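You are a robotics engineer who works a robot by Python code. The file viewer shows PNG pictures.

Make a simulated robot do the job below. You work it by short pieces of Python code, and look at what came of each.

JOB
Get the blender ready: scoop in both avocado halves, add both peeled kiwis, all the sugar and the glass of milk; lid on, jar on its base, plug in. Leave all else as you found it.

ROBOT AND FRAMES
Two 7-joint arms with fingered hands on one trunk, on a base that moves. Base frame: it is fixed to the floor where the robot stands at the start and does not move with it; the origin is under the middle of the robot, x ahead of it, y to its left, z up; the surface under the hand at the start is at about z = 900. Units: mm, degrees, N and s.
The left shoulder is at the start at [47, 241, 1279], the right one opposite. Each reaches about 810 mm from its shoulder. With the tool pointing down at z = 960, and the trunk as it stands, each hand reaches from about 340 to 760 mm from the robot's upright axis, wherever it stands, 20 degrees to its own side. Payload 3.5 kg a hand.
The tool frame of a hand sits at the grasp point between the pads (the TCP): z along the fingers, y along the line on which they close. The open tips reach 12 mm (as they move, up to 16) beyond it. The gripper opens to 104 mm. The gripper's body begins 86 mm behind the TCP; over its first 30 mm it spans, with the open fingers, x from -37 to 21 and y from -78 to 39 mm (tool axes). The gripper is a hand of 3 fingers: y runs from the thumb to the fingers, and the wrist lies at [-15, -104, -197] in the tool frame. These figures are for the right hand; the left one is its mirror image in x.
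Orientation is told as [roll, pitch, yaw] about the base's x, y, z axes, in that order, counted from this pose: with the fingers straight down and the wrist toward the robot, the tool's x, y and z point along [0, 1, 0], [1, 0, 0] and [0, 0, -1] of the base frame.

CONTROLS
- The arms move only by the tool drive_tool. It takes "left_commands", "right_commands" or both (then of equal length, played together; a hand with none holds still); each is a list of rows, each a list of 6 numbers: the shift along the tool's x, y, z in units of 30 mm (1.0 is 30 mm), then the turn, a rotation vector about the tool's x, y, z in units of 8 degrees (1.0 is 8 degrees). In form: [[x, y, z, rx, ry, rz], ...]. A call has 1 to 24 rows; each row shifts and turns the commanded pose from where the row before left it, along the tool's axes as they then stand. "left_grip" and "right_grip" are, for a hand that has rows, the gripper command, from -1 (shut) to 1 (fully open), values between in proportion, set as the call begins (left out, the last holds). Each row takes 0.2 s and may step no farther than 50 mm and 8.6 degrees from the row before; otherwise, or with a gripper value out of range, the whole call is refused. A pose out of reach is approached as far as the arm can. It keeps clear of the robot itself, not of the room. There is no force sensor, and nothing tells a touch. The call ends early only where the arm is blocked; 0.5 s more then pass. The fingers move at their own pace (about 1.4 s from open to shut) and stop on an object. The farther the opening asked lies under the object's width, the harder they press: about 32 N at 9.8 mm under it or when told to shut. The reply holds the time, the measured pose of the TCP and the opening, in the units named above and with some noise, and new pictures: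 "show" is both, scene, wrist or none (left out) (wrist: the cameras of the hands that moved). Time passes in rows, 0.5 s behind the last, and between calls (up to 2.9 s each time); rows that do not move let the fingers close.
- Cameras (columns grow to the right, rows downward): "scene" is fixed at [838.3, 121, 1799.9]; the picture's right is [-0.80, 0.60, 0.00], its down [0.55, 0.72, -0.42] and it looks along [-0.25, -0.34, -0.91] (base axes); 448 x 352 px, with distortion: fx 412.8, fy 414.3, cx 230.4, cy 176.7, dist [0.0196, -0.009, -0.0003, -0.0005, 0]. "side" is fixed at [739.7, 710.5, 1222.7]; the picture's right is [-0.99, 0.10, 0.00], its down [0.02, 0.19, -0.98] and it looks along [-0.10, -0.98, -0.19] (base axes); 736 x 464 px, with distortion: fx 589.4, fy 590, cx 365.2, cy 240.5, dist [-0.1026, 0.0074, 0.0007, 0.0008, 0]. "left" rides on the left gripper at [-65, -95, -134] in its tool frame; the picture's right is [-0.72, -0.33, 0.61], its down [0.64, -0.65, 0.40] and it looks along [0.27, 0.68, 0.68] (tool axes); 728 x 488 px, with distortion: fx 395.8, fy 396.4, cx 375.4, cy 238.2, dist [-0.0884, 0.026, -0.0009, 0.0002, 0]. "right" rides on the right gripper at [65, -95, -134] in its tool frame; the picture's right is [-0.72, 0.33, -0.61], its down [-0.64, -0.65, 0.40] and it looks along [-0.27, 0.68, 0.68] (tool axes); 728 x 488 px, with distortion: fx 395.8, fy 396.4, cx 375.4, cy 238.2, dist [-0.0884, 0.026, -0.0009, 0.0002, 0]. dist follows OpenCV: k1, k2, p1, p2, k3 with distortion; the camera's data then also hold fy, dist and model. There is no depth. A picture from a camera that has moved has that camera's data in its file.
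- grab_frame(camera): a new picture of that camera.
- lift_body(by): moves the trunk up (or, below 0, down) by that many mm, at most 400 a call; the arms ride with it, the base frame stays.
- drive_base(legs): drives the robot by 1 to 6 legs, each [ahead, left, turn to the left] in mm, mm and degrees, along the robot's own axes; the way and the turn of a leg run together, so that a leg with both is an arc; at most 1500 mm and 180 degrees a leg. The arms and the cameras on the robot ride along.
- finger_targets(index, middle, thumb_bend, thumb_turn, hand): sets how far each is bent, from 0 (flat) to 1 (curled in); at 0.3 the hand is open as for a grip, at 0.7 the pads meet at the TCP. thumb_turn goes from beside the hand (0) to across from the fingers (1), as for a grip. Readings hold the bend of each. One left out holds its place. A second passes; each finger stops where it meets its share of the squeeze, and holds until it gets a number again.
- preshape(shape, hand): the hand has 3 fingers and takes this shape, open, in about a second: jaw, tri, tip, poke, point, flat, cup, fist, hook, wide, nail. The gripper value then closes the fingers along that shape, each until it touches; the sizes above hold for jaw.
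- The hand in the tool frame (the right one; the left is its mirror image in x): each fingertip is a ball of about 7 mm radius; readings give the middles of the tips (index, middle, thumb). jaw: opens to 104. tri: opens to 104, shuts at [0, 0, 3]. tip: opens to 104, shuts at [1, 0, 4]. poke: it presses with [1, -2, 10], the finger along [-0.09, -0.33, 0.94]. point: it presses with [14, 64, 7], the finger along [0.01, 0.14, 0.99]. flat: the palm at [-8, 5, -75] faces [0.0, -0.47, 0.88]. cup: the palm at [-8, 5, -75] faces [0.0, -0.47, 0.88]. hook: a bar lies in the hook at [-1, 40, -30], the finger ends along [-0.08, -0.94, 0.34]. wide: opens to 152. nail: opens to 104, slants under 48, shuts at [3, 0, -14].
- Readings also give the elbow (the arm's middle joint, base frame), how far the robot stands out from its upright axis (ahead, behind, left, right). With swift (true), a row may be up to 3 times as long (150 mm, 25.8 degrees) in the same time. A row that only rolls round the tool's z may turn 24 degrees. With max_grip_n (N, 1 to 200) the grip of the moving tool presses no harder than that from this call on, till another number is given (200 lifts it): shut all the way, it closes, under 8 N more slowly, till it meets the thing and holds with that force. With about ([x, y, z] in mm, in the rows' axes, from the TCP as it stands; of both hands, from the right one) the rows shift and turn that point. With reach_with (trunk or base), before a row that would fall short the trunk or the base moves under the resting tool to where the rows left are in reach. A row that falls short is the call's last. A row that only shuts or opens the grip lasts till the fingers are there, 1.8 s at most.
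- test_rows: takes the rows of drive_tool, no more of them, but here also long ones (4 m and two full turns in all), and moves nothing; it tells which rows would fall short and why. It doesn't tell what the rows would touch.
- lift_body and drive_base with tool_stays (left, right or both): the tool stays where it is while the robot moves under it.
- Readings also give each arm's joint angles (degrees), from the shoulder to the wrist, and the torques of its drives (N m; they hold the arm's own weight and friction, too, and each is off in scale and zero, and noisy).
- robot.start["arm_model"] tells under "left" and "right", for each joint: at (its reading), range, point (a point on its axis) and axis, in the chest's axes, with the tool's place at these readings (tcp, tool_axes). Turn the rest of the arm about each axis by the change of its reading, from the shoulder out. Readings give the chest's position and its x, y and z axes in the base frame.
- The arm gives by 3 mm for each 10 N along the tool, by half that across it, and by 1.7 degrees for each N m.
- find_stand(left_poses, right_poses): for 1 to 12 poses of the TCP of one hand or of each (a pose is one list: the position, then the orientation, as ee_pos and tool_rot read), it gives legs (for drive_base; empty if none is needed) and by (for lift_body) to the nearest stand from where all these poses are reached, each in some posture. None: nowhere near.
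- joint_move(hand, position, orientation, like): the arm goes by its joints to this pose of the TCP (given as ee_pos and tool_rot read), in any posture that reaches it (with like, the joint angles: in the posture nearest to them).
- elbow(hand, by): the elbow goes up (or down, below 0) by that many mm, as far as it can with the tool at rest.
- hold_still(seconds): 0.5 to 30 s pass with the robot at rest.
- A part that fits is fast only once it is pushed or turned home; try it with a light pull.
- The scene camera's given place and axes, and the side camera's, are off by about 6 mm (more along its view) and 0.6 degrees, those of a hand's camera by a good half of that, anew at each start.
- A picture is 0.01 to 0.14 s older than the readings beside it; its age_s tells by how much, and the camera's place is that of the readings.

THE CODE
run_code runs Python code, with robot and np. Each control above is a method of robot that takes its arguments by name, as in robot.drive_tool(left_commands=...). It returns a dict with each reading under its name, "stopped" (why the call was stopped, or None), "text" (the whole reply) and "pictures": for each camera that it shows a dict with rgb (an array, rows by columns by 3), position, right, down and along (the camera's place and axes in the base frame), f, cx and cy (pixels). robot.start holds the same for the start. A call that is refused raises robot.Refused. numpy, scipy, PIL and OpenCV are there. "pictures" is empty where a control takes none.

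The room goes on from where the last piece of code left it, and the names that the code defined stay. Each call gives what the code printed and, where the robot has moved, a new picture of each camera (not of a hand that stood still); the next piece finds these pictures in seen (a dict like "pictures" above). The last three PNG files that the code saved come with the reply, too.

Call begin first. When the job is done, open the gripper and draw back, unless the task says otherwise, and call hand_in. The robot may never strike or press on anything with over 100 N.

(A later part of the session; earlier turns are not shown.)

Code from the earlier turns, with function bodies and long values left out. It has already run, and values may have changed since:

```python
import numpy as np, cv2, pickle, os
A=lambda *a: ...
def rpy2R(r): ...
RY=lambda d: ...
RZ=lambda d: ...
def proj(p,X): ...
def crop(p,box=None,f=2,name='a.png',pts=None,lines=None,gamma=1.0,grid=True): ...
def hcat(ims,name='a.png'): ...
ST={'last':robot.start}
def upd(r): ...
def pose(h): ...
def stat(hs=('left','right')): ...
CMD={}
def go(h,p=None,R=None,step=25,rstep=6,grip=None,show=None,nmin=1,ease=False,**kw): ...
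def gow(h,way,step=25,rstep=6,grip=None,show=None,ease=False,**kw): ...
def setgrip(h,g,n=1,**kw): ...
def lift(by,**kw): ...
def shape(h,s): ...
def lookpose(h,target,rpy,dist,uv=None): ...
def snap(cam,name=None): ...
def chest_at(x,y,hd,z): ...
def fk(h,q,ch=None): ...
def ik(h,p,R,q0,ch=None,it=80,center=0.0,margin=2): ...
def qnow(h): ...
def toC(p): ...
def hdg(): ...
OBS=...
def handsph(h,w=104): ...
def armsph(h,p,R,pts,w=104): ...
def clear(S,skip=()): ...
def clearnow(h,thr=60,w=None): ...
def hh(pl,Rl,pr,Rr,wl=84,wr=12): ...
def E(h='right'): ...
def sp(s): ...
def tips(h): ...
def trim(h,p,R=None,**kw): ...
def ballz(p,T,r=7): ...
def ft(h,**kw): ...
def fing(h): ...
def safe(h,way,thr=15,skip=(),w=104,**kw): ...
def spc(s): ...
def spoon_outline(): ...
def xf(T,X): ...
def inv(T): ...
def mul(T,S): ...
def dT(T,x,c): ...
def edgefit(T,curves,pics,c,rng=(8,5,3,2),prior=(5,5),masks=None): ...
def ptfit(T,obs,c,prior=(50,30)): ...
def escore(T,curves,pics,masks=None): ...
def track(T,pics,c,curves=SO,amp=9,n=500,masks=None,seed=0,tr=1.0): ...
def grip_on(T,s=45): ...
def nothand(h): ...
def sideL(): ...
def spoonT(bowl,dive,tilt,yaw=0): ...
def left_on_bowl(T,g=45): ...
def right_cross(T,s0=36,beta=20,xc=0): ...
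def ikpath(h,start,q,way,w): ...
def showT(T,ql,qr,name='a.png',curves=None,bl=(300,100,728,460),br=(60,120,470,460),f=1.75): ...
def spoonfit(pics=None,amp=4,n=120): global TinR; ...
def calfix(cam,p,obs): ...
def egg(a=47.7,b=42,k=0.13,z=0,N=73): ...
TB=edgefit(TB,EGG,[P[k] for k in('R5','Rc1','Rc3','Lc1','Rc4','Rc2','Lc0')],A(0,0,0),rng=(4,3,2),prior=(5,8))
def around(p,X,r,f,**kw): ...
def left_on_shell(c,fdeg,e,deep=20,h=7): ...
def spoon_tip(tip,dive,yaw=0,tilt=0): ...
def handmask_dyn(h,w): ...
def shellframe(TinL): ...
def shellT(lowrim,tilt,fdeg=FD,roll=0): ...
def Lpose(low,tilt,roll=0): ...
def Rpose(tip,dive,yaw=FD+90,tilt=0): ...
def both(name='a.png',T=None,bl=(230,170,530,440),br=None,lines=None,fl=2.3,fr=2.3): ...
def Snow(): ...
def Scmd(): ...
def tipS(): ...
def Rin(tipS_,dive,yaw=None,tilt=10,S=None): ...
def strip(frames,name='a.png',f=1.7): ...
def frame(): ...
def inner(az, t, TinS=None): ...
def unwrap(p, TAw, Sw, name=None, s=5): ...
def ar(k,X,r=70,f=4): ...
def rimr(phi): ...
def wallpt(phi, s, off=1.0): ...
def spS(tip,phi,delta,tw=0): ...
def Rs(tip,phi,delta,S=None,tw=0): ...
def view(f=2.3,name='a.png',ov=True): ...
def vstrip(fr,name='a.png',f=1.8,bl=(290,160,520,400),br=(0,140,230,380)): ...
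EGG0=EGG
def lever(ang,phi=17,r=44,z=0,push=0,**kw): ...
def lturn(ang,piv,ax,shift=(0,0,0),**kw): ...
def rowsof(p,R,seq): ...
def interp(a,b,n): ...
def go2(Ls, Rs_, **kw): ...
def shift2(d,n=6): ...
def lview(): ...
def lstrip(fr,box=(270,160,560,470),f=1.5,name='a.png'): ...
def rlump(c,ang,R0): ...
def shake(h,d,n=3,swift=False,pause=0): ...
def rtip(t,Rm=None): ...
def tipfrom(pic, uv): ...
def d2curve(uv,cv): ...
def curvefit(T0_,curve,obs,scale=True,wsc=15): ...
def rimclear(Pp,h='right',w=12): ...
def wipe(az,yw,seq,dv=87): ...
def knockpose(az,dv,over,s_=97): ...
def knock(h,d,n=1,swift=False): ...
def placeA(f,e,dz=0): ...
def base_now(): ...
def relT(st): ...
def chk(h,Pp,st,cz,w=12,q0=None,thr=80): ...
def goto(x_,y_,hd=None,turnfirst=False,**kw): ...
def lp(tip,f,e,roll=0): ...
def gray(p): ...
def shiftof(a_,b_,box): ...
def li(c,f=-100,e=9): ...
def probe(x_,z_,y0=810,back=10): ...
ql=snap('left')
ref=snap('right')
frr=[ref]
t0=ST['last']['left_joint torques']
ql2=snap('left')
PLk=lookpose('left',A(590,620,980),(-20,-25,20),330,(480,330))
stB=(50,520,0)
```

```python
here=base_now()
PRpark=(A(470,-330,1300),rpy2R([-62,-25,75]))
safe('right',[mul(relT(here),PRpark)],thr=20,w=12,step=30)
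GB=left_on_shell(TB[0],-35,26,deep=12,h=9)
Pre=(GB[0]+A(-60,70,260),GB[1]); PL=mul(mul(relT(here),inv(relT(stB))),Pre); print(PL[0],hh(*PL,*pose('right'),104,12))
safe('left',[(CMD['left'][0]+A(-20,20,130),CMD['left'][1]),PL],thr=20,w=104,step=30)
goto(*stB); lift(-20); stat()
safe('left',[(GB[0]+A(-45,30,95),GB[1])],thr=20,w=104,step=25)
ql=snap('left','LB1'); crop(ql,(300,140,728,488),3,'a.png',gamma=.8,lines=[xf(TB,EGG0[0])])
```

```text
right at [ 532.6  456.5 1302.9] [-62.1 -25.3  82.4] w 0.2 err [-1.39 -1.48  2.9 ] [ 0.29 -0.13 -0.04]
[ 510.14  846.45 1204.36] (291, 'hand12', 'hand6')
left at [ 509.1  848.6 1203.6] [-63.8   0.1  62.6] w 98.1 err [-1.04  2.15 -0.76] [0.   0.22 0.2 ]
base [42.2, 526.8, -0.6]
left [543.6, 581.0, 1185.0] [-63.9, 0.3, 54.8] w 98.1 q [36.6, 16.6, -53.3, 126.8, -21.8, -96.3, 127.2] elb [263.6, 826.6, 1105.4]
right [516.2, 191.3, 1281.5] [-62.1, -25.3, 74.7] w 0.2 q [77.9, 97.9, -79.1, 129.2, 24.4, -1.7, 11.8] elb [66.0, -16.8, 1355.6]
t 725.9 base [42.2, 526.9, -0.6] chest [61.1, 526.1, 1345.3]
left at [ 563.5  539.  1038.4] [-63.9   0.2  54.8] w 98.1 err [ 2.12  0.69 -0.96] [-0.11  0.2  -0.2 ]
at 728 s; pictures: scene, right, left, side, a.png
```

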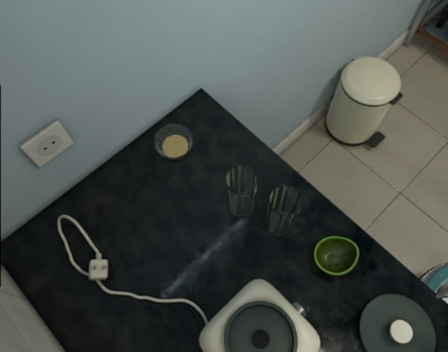

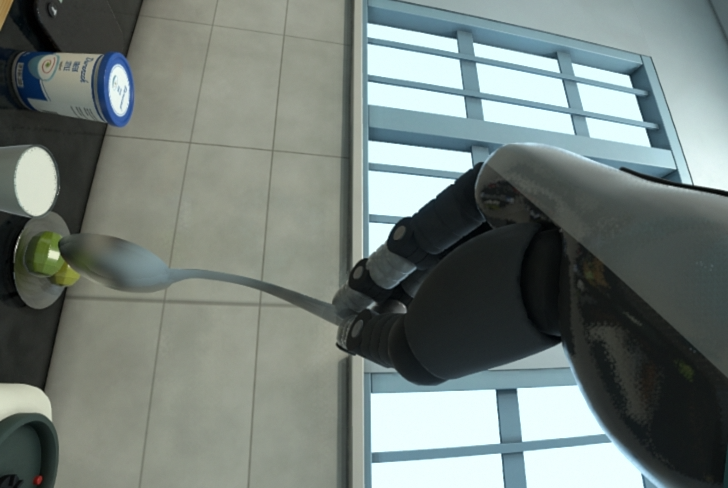

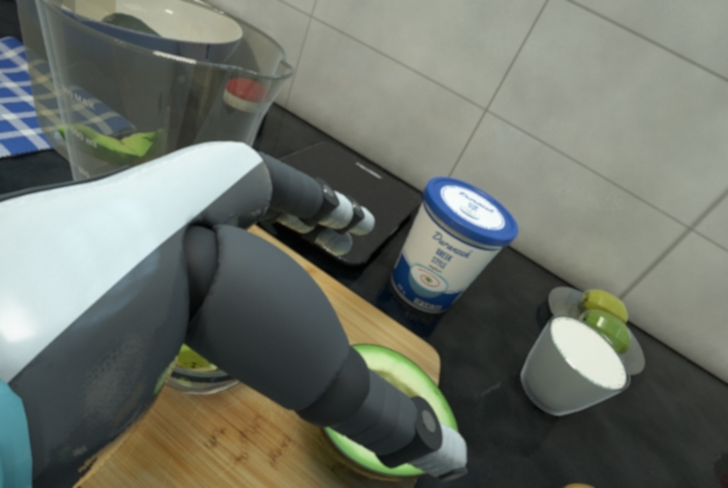

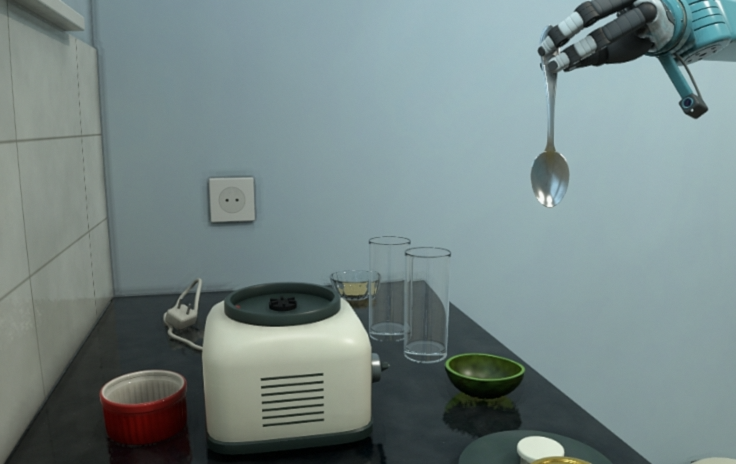

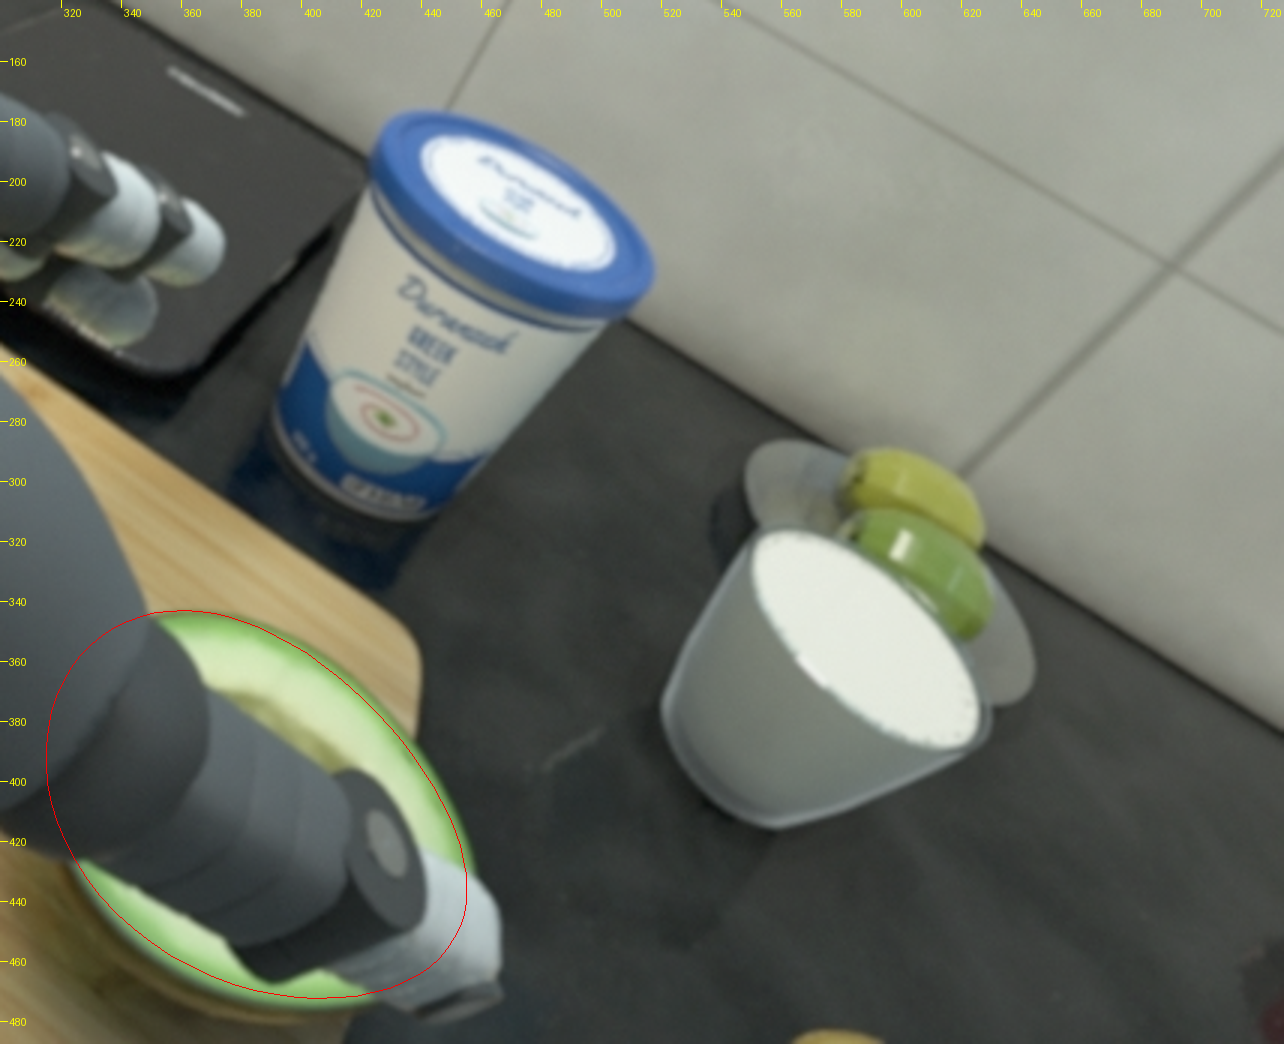

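```python
TB0=TB; GB=left_on_shell(TB[0]+A(-0.5,-2,0),-35,26,deep=12,h=9)
safe('left',[(GB[0]+A(0,0,45),GB[1])],thr=6,w=104,step=15,skip=('avoB',)); trim('left',GB[0]+A(0,0,45),GB[1]); OFFL=CMD['left'][0]-GB[0]-A(0,0,45); fr=[lview()]
go('left',GB[0]+OFFL+A(0,0,20),CMD['left'][1],step=8); fr.append(lview())
go('left',GB[0]+OFFL,CMD['left'][1],step=6); fr.append(lview())
hcat([crop(l,(240,160,520,488),2.1,None,gamma=.8,lines=[xf(TB,EGG0[0])]) for l in fr],'a.png')
```

```text
left at [608.  507.3 988.3] [-63.9  -0.3  54.9] w 98.1 err [ 2.12  0.99 -1.06] [ 0.3  -0.09 -0.1 ]
left at [604.8 508.2 989.4] [-63.9   0.3  54.9] w 98.1 err [ 1.04  2.89 -1.02] [ 0.11  0.16 -0.2 ]
left at [604.6 507.1 963.5] [-63.9   0.3  54.9] w 98.1 err [ 0.84  1.79 -1.92] [ 0.11  0.16 -0.2 ]
left at [604.5 508.  944.5] [-63.9   0.3  54.9] w 98.1 err [ 0.74  2.69 -0.92] [ 0.11  0.16 -0.2 ]
at 735 s; pictures: scene, left, side, a.png
```

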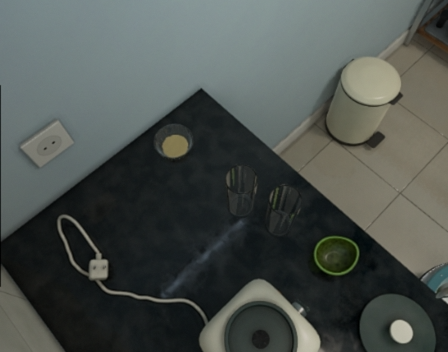

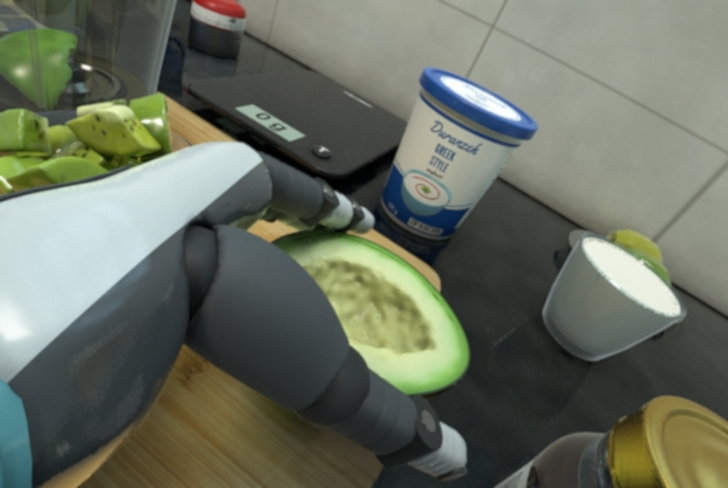

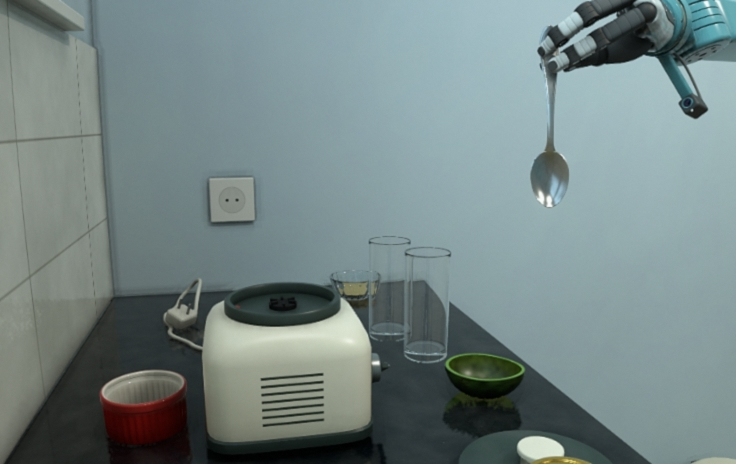

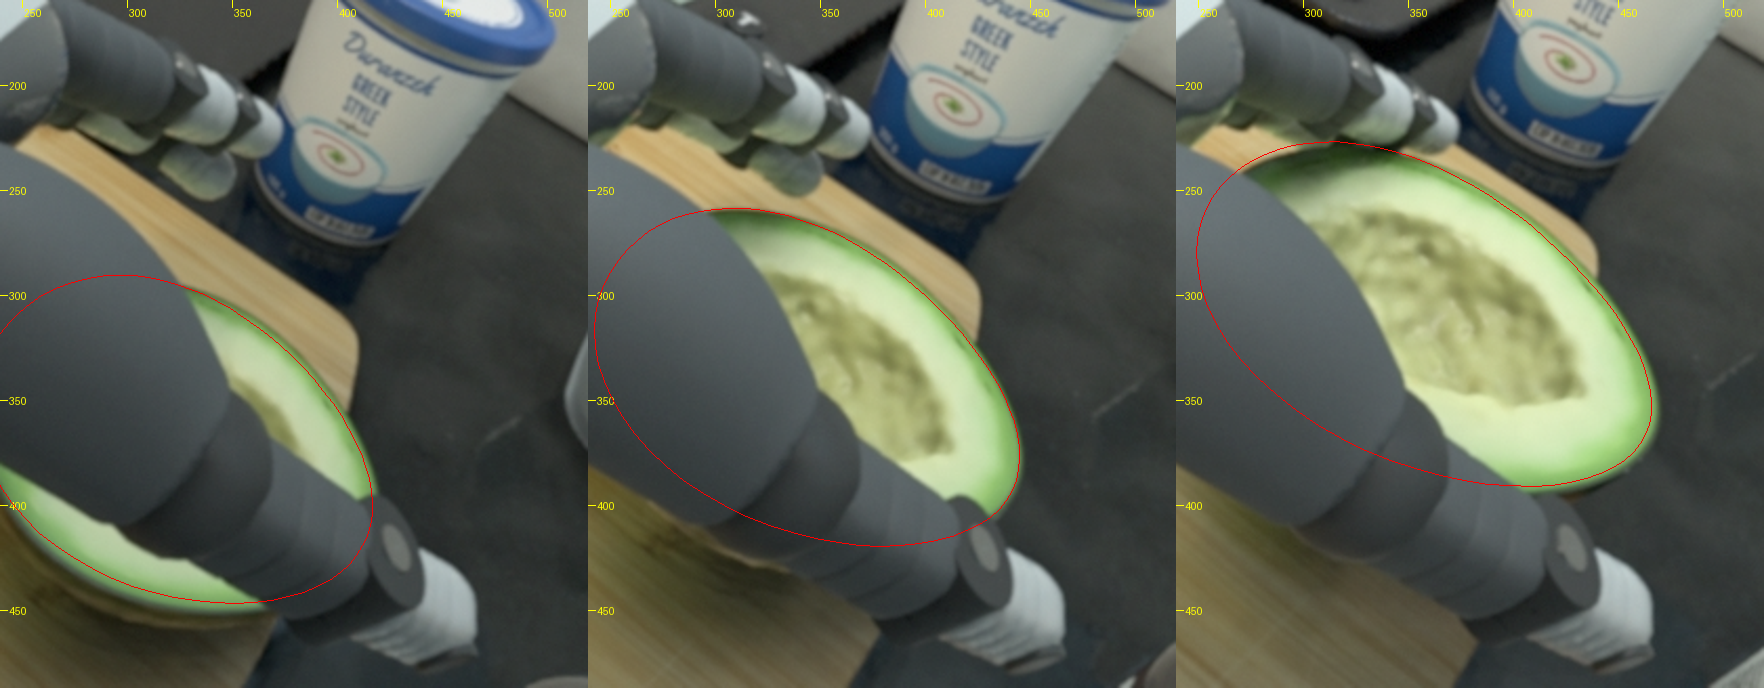

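```python
setgrip('left',-1,n=6,max_grip_n=11); upd(robot.hold_still(seconds=1.5)); fr=[lview()]; print(ST['last']['left_gripper_width'],ST['last']['left_fingertips'])
p_,R_=CMD['left']; go('left',p_+A(0,0,25),R_,step=6); fr.append(lview())
go('left',p_+A(-10,0,110),R_,step=15); fr.append(lview()); print(ST['last']['left_gripper_width'],ST['last']['left_fingertips'])
hcat([crop(l,(240,160,520,488),2.1,None,gamma=.8) for l in fr],'a.png')
```

```text
left at [606.4 507.8 944.5] [-63.9   0.2  54.9] w 86.8 err [ 2.64  2.49 -0.92] [ 0.2   0.11 -0.2 ]
85.3 [[-9.0, 46.7, 5.9], [9.0, 40.5, 3.1], [-0.5, -45.6, 3.7]]
left at [605.9 508.1 969.7] [-63.9   0.3  54.9] w 85.3 err [ 2.14  2.79 -0.72] [ 0.11  0.16 -0.2 ]
left at [ 593.7  507.4 1054.3] [-63.8   0.3  54.9] w 85.3 err [-0.06  2.09 -1.12] [ 0.17  0.25 -0.2 ]
85.3 [[-9.0, 46.7, 5.9], [10.2, 40.8, 4.1], [-0.5, -45.6, 3.7]]
at 743 s; pictures: scene, left, side, a.png
```

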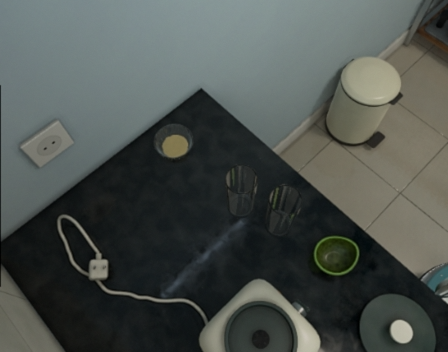

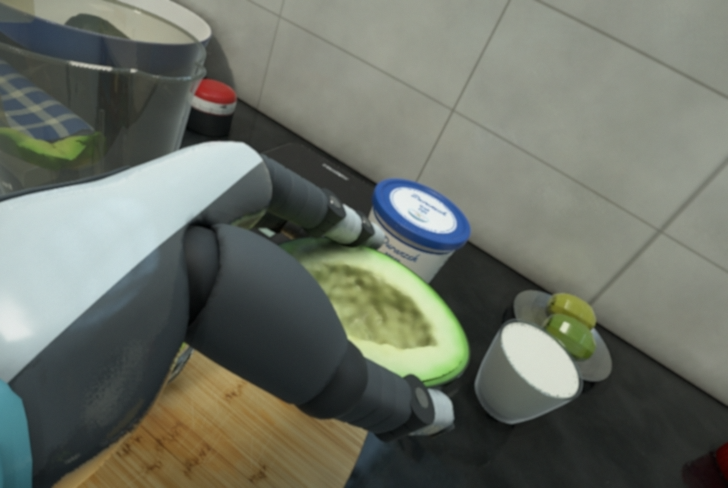

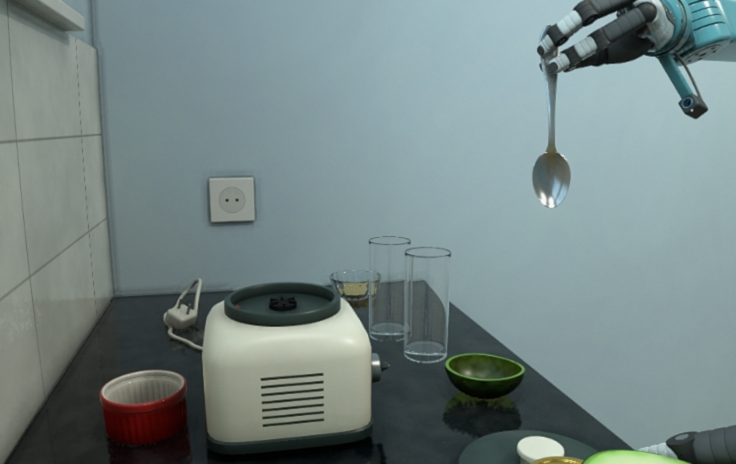

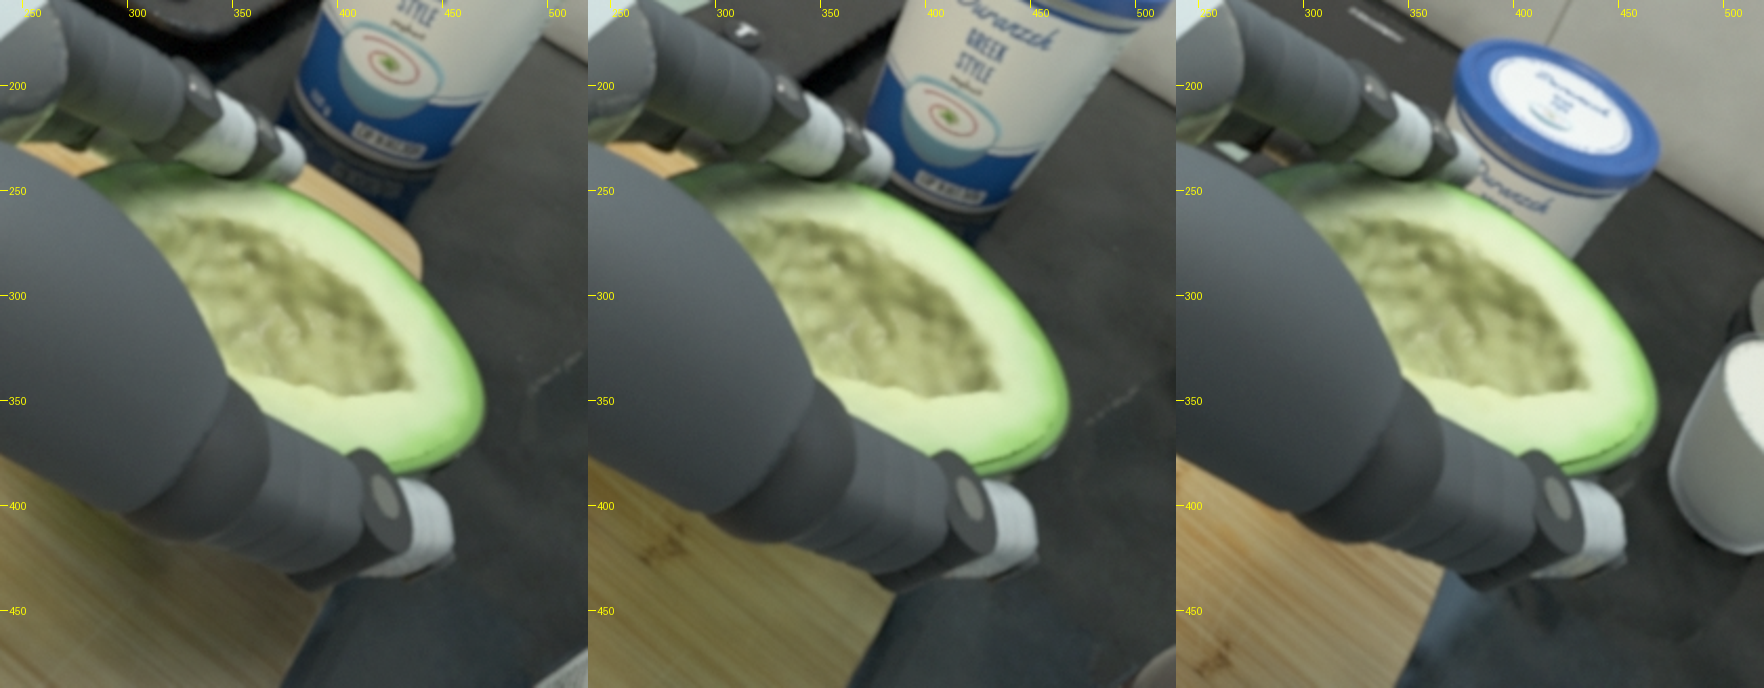

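```python
del OBS['avoB']
BinL=mul(inv((pose('left')[0]-A(-10,0,110),pose('left')[1])),(TB[0]+A(-1,-4,0),TB[1])); AinL=BinL; EGG=EGG0; SinL=shellframe(AinL); print(BinL,SinL)
p_,R_=CMD['left']; safe('left',[(p_+A(-20,30,170),R_)],thr=20,w=84,step=25)
lift(20); goto(50,690,7); stat()
FD=-55; Sw=(A(582,755,1195),RZ(FD)@RY(0)); safe('left',[mul((Sw[0],RZ(-65)@RY(35)),inv(SinL))],thr=20,w=84,step=20,rstep=4)
safe('right',[Rpose((575,660,1200),80,5,0)],thr=20,w=12,step=25); print(hh(*pose('left'),*pose('right')))
ql=snap('left'); qr=snap('right'); Tq=mul(ql['tool'],AinL); c_=proj(qr,Tq[0])[0]; L_=[xf(Tq,EGG[0])]; print(c_)
hcat([crop(ql,(260,200,490,410),3.5,None,gamma=1.1,lines=L_),crop(qr,(int(c_[0])-105,int(c_[1])-105,int(c_[0])+105,int(c_[1])+105),3.5,None,gamma=1.1,lines=L_)],'a.png')
```

```text
(array([ -4.21,  -1.63, -11.93]), array([[-0.32, -0.24, -0.92],
       [-0.61,  0.79,  0.01],
       [ 0.73,  0.56, -0.4 ]])) (array([ -4.21,  -1.63, -11.93]), array([[-0.4 ,  0.01, -0.92],
       [ 0.  ,  1.  ,  0.01],
       [ 0.92,  0.  , -0.4 ]]))
left at [ 574.4  536.6 1224.6] [-63.8   0.3  54.9] w 85.3 err [ 0.64  1.29 -0.82] [ 0.17  0.25 -0.2 ]
base [51.8, 686.6, 7.5]
left [575.5, 771.7, 1243.7] [-63.9, 0.2, 62.7] w 85.3 q [44.8, 5.6, -51.4, 116.4, -20.5, -98.5, 123.2] elb [273.5, 968.5, 1148.7]
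right [563.9, 421.6, 1301.0] [-61.8, -25.2, 82.4] w 0.2 q [70.9, 97.7, -72.1, 128.9, 19.3, -1.6, 17.8] elb [144.4, 150.5, 1374.9]
t 748.1 base [51.8, 686.6, 7.5] chest [65.9, 691.0, 1361.9]
left at [ 583.8  753.3 1184.1] [-31.7  -0.4  24.5] w 85.3 err [-0.85  0.04  1.46] [ 0.1  -0.17 -0.16]
right at [ 573.5  635.1 1332.7] [-63.3 -20.8  98.8] w 0.2 err [-0.95 -0.5  -0.25] [ 0.01 -0.15 -0.03]
(40, 'hand12', 'hand6')
[142.42 147.83]
at 753 s; pictures: scene, right, left, side, a.png
```

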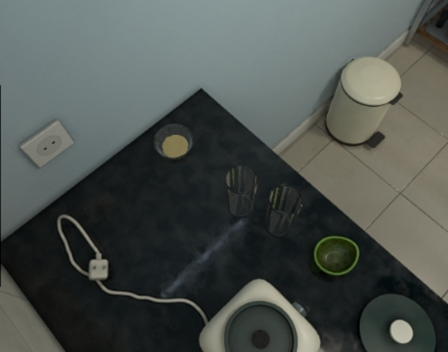

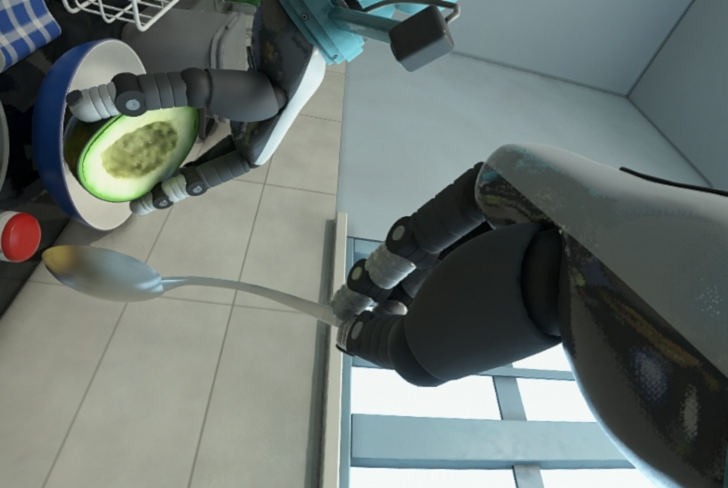

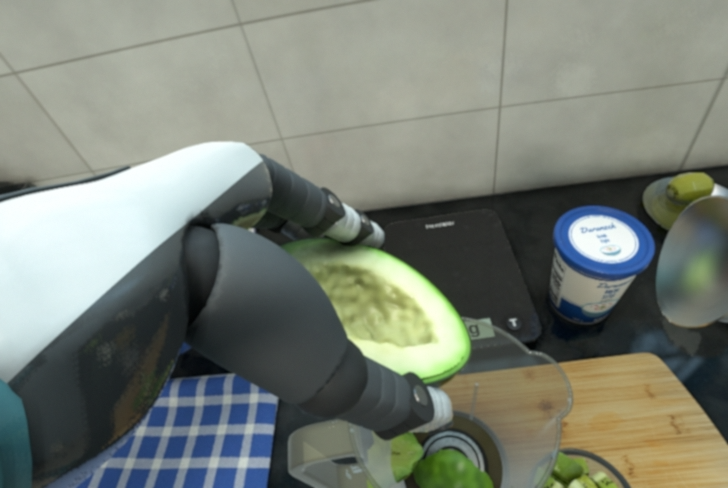

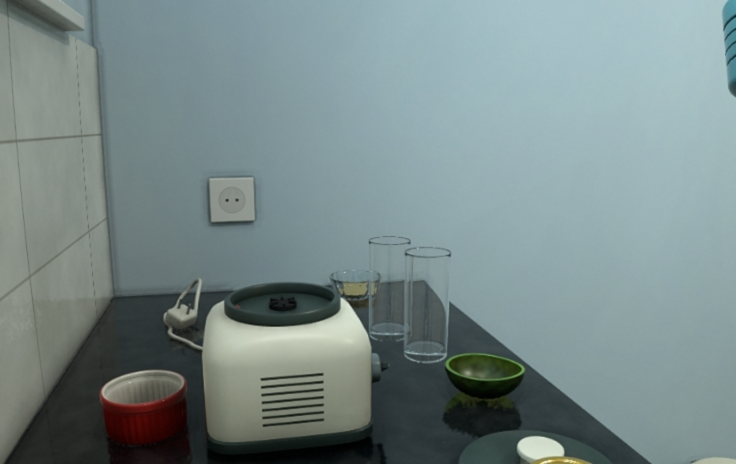

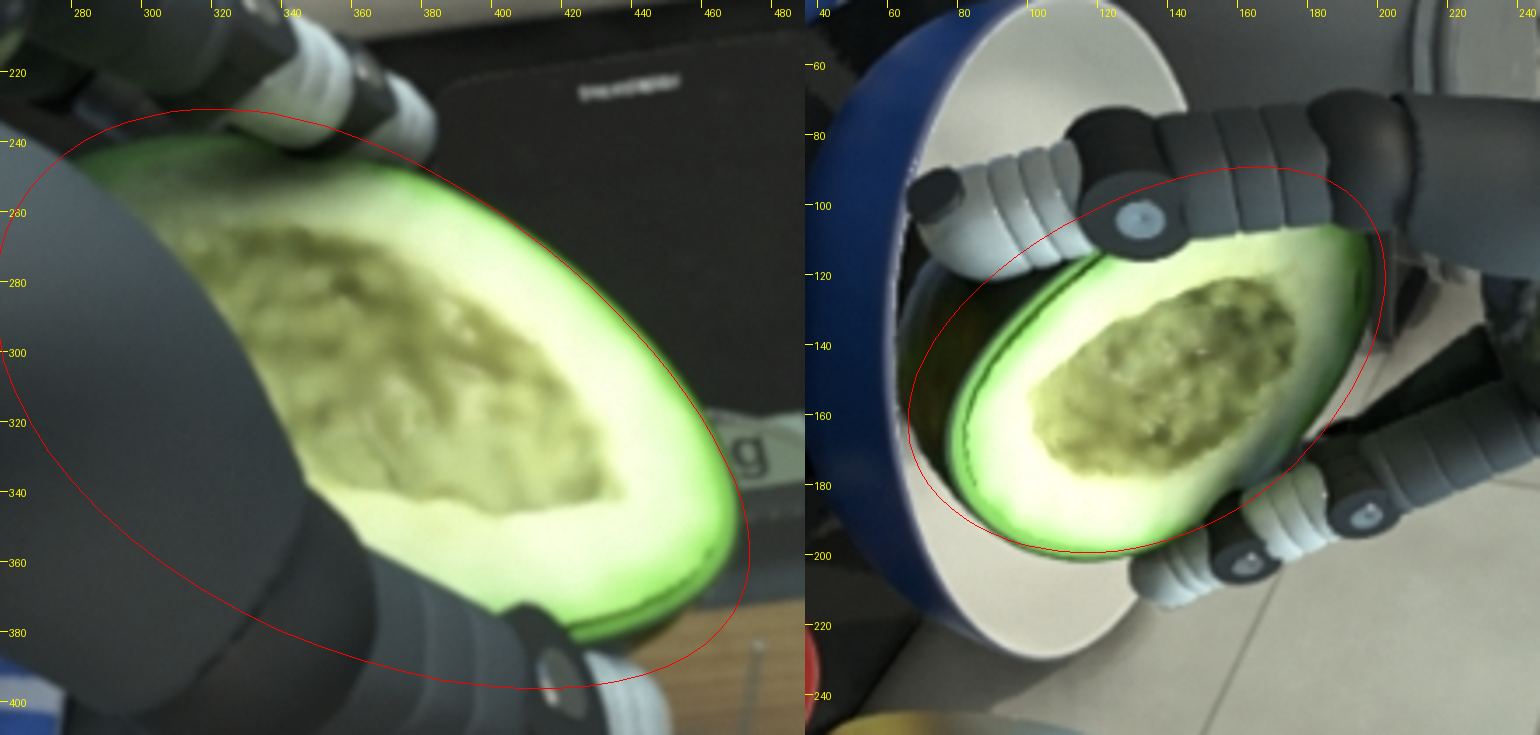

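```python
ptsL=[(285,243),(310,238),(335,239),(370,245),(395,255),(420,272),(445,297),(463,324),(470,345),(465,364),(450,376),(430,382)]
ptsR=[(120,114),(100,128),(85,146),(77,166),(82,186),(98,198),(118,201),(140,197),(170,178),(187,153),(197,128),(197,112)]
Tq,cv=curvefit(Tq,EGG0[0],[(ql,ptsL),(qr,ptsR)],wsc=6)
AinL=mul(inv(ql['tool']),Tq); EGG=[cv]; SinL=shellframe(AinL); S=mul(ql['tool'],SinL); print(AinL,SinL)
ax_=SinL[1].T@AinL[1][:,0]; print('pointed phi',np.degrees(np.arctan2(ax_[1],ax_[0])))
L_=[xf(Tq,cv)]
hcat([crop(ql,(260,200,490,410),2.8,None,gamma=1.1,lines=L_),crop(qr,(int(c_[0])-105,int(c_[1])-105,int(c_[0])+105,int(c_[1])+105),2.8,None,gamma=1.1,lines=L_),unwrap(qr,Tq,S,s=6)],'a.png')
for fd,tilt in ((-65,30),(-75,30),(-75,15),(-85,20)):
    Sw=(A(582,755,1195),RZ(fd)@RY(tilt)); Lp=mul(Sw,inv(SinL)); print(fd,tilt,chk('left',Lp,base_now(),1362,84,thr=40))
    for phi in (-30,-15):
        q_=qnow('right'); out=[]
        for s_,dl in ((0,92),(20,68),(45,40),(70,18)):
            Rp=Rs(wallpt(phi,s_)[0],phi,dl,Sw); q_,e_=ik('right',*Rp,q_); out.append((round(float(e_),1),hh(*Lp,*Rp)[0],min([v[0] for v in clear(armsph('right',*Rp,fk('right',q_)[2],12)).values()])))
        print('   ',phi,out)
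```

```text
rms 0.97 scale [0.96 1.  ]
(array([ -4.24,   1.73, -11.52]), array([[-0.35, -0.26, -0.9 ],
       [-0.74,  0.66,  0.1 ],
       [ 0.57,  0.7 , -0.42]])) (array([ -4.24,   1.73, -11.52]), array([[-0.42,  0.11, -0.9 ],
       [ 0.05,  0.99,  0.1 ],
       [ 0.91,  0.  , -0.42]]))
pointed phi -51.07963371411693
-65 30 ([53, 16, -48, 108, 23, -82, 82], 0.0, {})
    -30 [(0.0, 65, 187), (0.0, 92, 145), (0.0, 95, 89), (0.0, 75, 40)]
    -15 [(0.0, 76, 186), (0.1, 114, 142), (0.1, 104, 78), (0.0, 87, 28)]
-75 30 ([54, 19, -46, 105, 34, -75, 71], 0.0, {})
    -30 [(0.0, 65, 187), (0.0, 92, 145), (0.0, 95, 89), (0.0, 75, 42)]
    -15 [(0.0, 76, 186), (0.0, 114, 141), (0.1, 104, 79), (0.0, 87, 28)]
-75 15 ([45, 22, -42, 107, 35, -60, 73], 0.1, {})
    -30 [(0.0, 65, 210), (0.0, 92, 171), (0.0, 95, 115), (0.0, 75, 64)]
    -15 [(0.0, 76, 209), (0.0, 114, 169), (0.0, 104, 109), (0.0, 87, 58)]
-85 20 ([50, 23, -43, 101, 49, -60, 59], 0.0, {})
    -30 [(0.0, 65, 203), (0.0, 92, 163), (0.0, 95, 107), (0.0, 75, 58)]
    -15 [(0.0, 76, 202), (0.0, 114, 160), (0.2, 104, 99), (0.0, 87, 49)]
at 753 s; pictures: a.png
```

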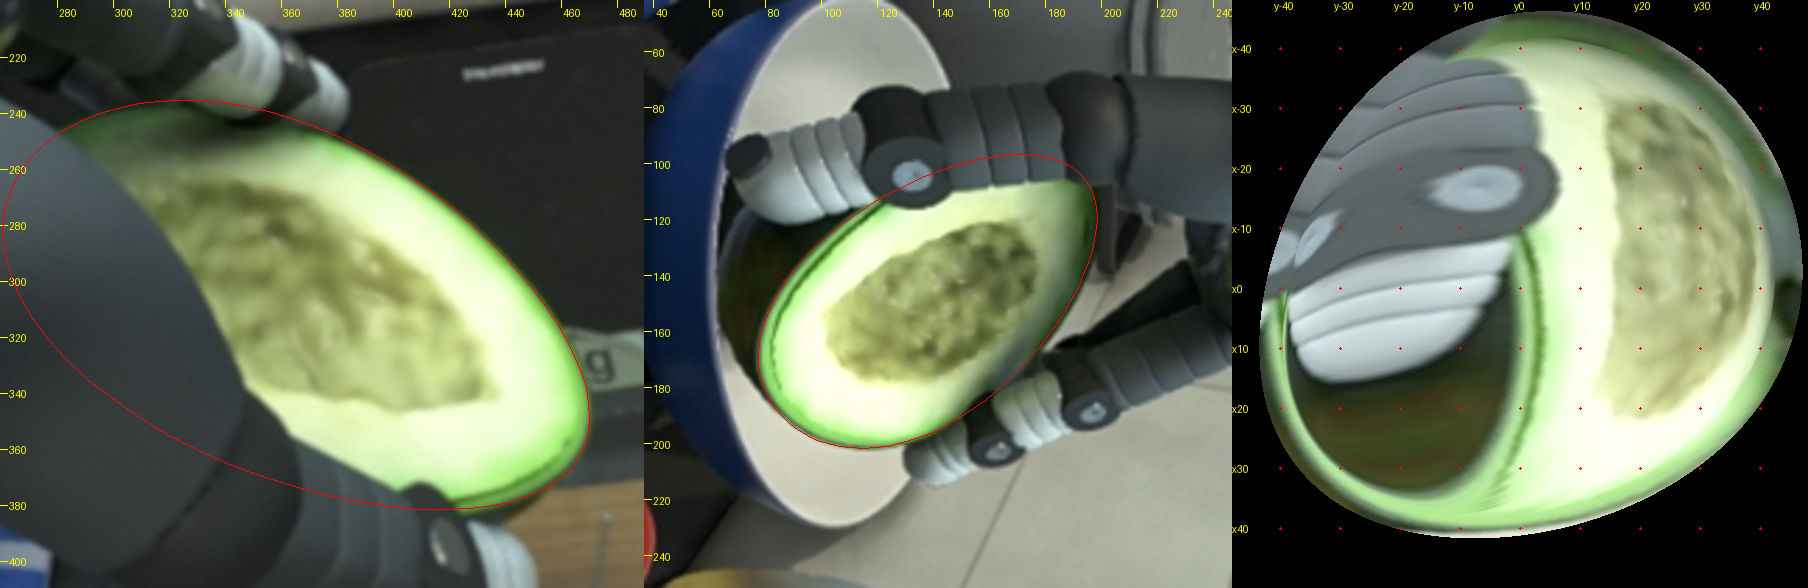

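```python
Sw=(A(582,755,1195),RZ(-65)@RY(18)); safe('left',[mul(Sw,inv(SinL))],thr=20,w=84,step=15,rstep=4); S=Snow(); PHI=-36
w0=wallpt(PHI,-20,2)[0]; e0=A(np.cos(np.radians(PHI)),np.sin(np.radians(PHI)),0)
p1=Rs(w0+e0*25+A(0,0,15),PHI,88,S); p2=Rs(w0,PHI,90,S); print(hh(*pose('left'),*p1),hh(*pose('left'),*p2))
safe('right',[p1,p2],thr=20,w=12,step=15,rstep=5)
Ts,ps=spoonfit('both',amp=6,n=300); print(xf(mul(inv(S),Ts),A(168,0,7.7)),w0)
fr=[view()]
for s_ in (-8,-1):
    go('right',*Rs(wallpt(PHI,s_,2)[0],PHI,90,S),step=5); print(tipS()); fr.append(view())
vstrip(fr,f=2.2,bl=(330,190,570,420),br=(0,130,240,360))
```

```text
left at [ 584.   750.2 1183.4] [-46.9  -5.   20.3] w 85.3 err [ 0.83  0.62 -0.51] [-0.06 -0.26 -0.23]
(100, 'hand12', 'hand5') (77, 'hand12', 'hand5')
right at [ 592.2  675.7 1334.3] [-52.6 -25.7  79. ] w 0.2 err [0.85 0.58 1.05] [-0.14 -0.36 -0.3 ]
tip in tool [114.61 -38.18  61.04] normal [0.23 0.96 0.16] grip at [34.26 -0.27  7.23] score 6.3
[[ 41.83 -29.29  22.05]] [ 31.41 -22.82  20.53]
right at [ 590.9  679.9 1323.8] [-51.9 -30.7  76.3] w 0.2 err [0.61 0.75 1.64] [-0.25 -0.05 -0.17]
[ 31.17 -22.1    8.48]
right at [ 590.4  681.2 1316.7] [-51.8 -30.7  76.3] w 0.2 err [0.99 0.09 1.21] [-0.23  0.03 -0.12]
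[ 31.8  -22.18   1.26]
at 758 s; pictures: scene, right, left, side, a.png
```

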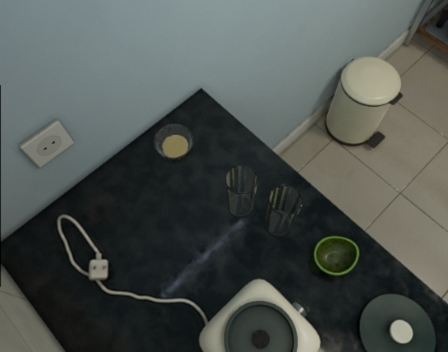

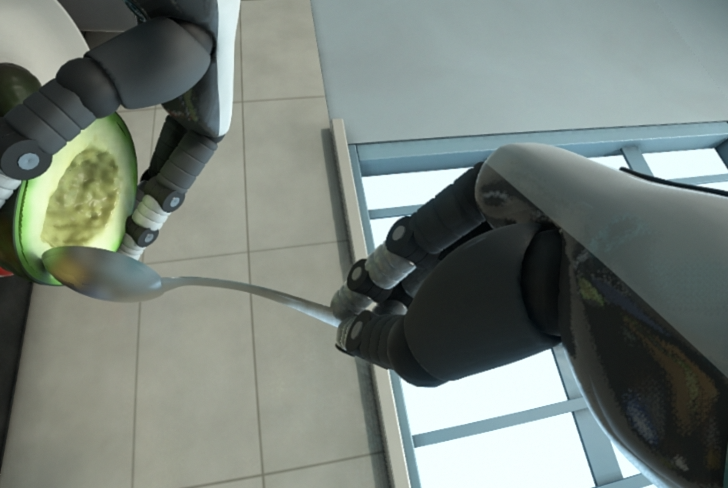

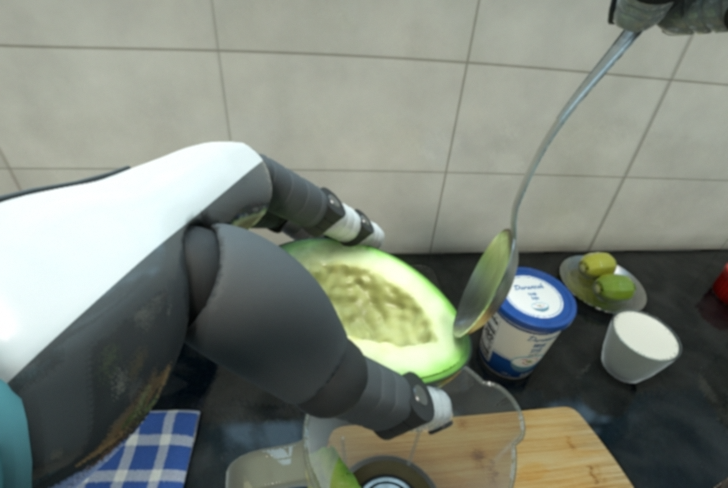

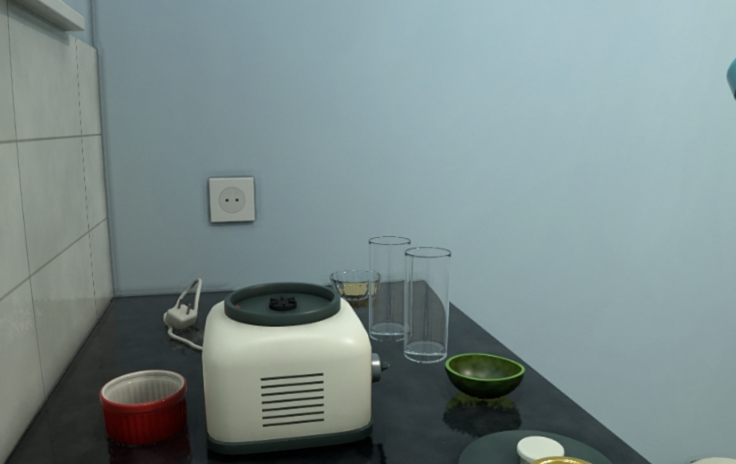

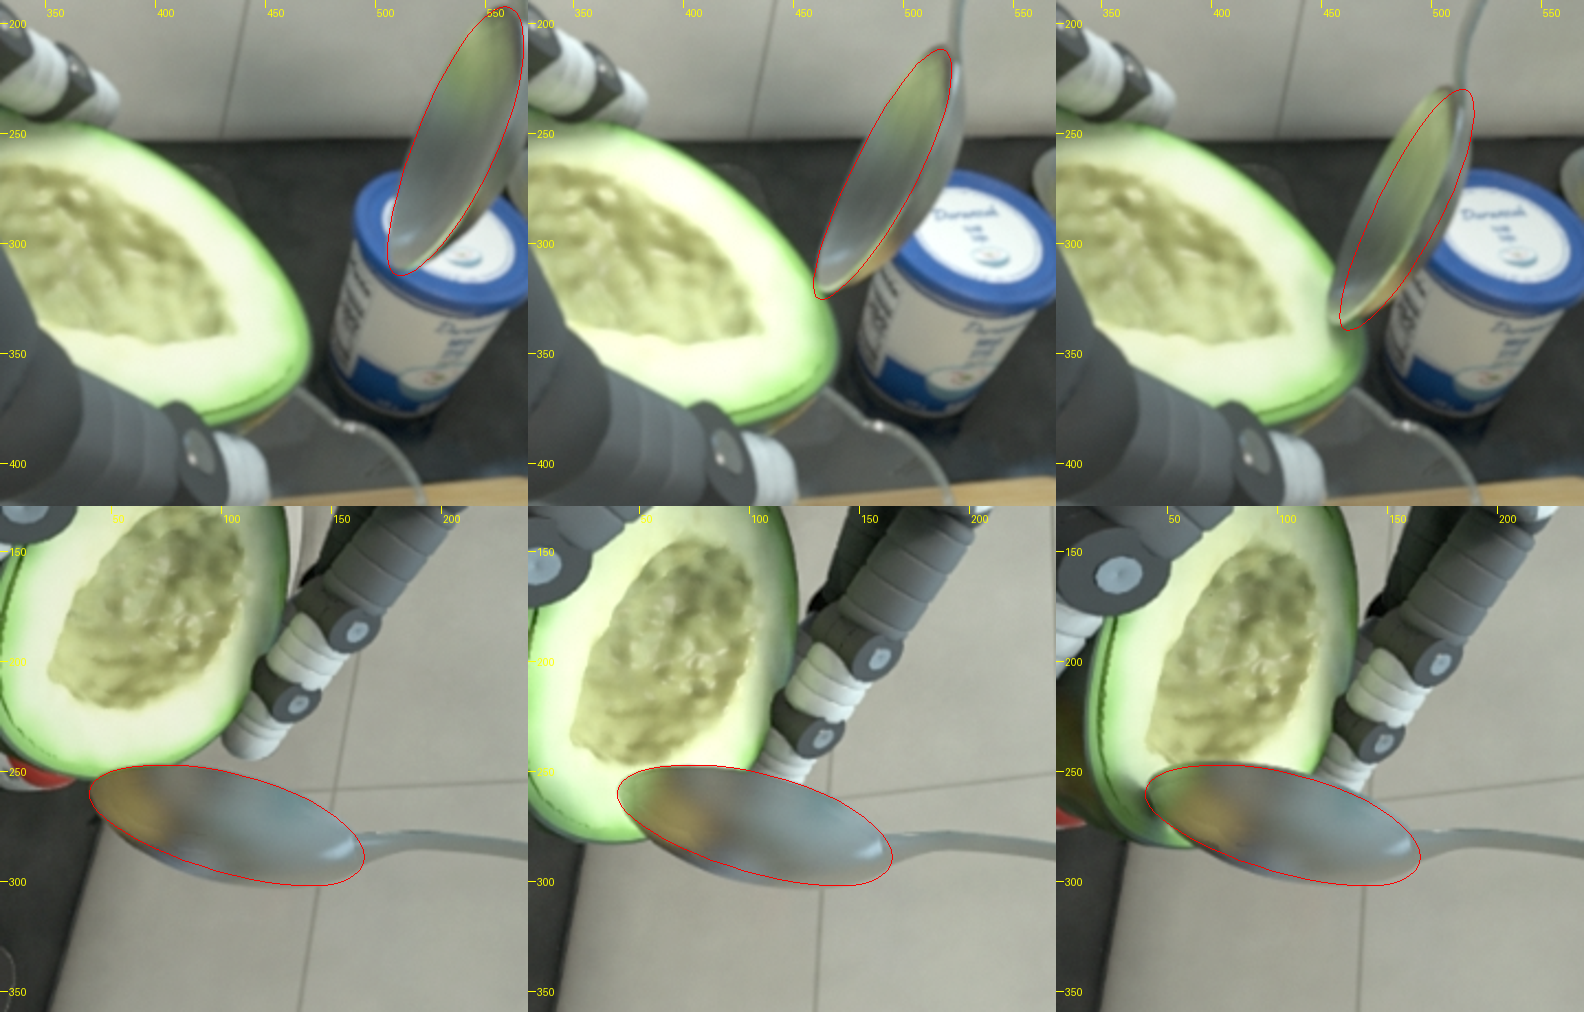

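```python
fr=[]
def scoopstep(seq,phi):
    for s_,off,dl in seq:
        go('right',*Rs(wallpt(phi,s_,off)[0],phi,dl,S),step=4,rstep=3); r=ST['last']
        print(s_,tipS(),r['left_gripper_width'],r['left_joint torques'][3:6]); fr.append(view())
scoopstep(((4,0,90),(9,0,86),(14,0,80),(19,0,73)),PHI)
vstrip(fr,f=1.8,bl=(290,190,530,420),br=(0,110,240,340))
```

```text
right at [ 588.7  682.4 1310.5] [-51.8 -30.7  76.3] w 0.2 err [0.1  0.45 0.25] [-0.23  0.03 -0.12]
4 [ 32.05 -23.29  -5.16] 85.3 [4.14, -0.48, 1.02]
right at [ 586.1  676.5 1303.6] [-51.8 -35.1  75.7] w 0.2 err [-0.34  0.16 -0.15] [ 0.16 -0.35 -0.02]
9 [ 29.89 -21.48  -9.67] 85.5 [4.39, -0.45, 1.2]
right at [ 583.3  667.7 1295.9] [-51.3 -40.5  74.2] w 0.2 err [0.03 0.53 0.74] [-0.34 -0.35 -0.19]
14 [ 28.59 -19.75 -13.25] 85.7 [4.77, -0.43, 1.35]
right at [ 578.8  655.6 1286.5] [-49.6 -47.8  71.9] w 0.2 err [-0.76 -1.46  2.01] [ 0.21 -0.1  -0.09]
19 [ 25.78 -19.67 -15.14] 86.0 [4.85, -0.38, 1.47]
at 763 s; pictures: scene, right, side, a.png
```

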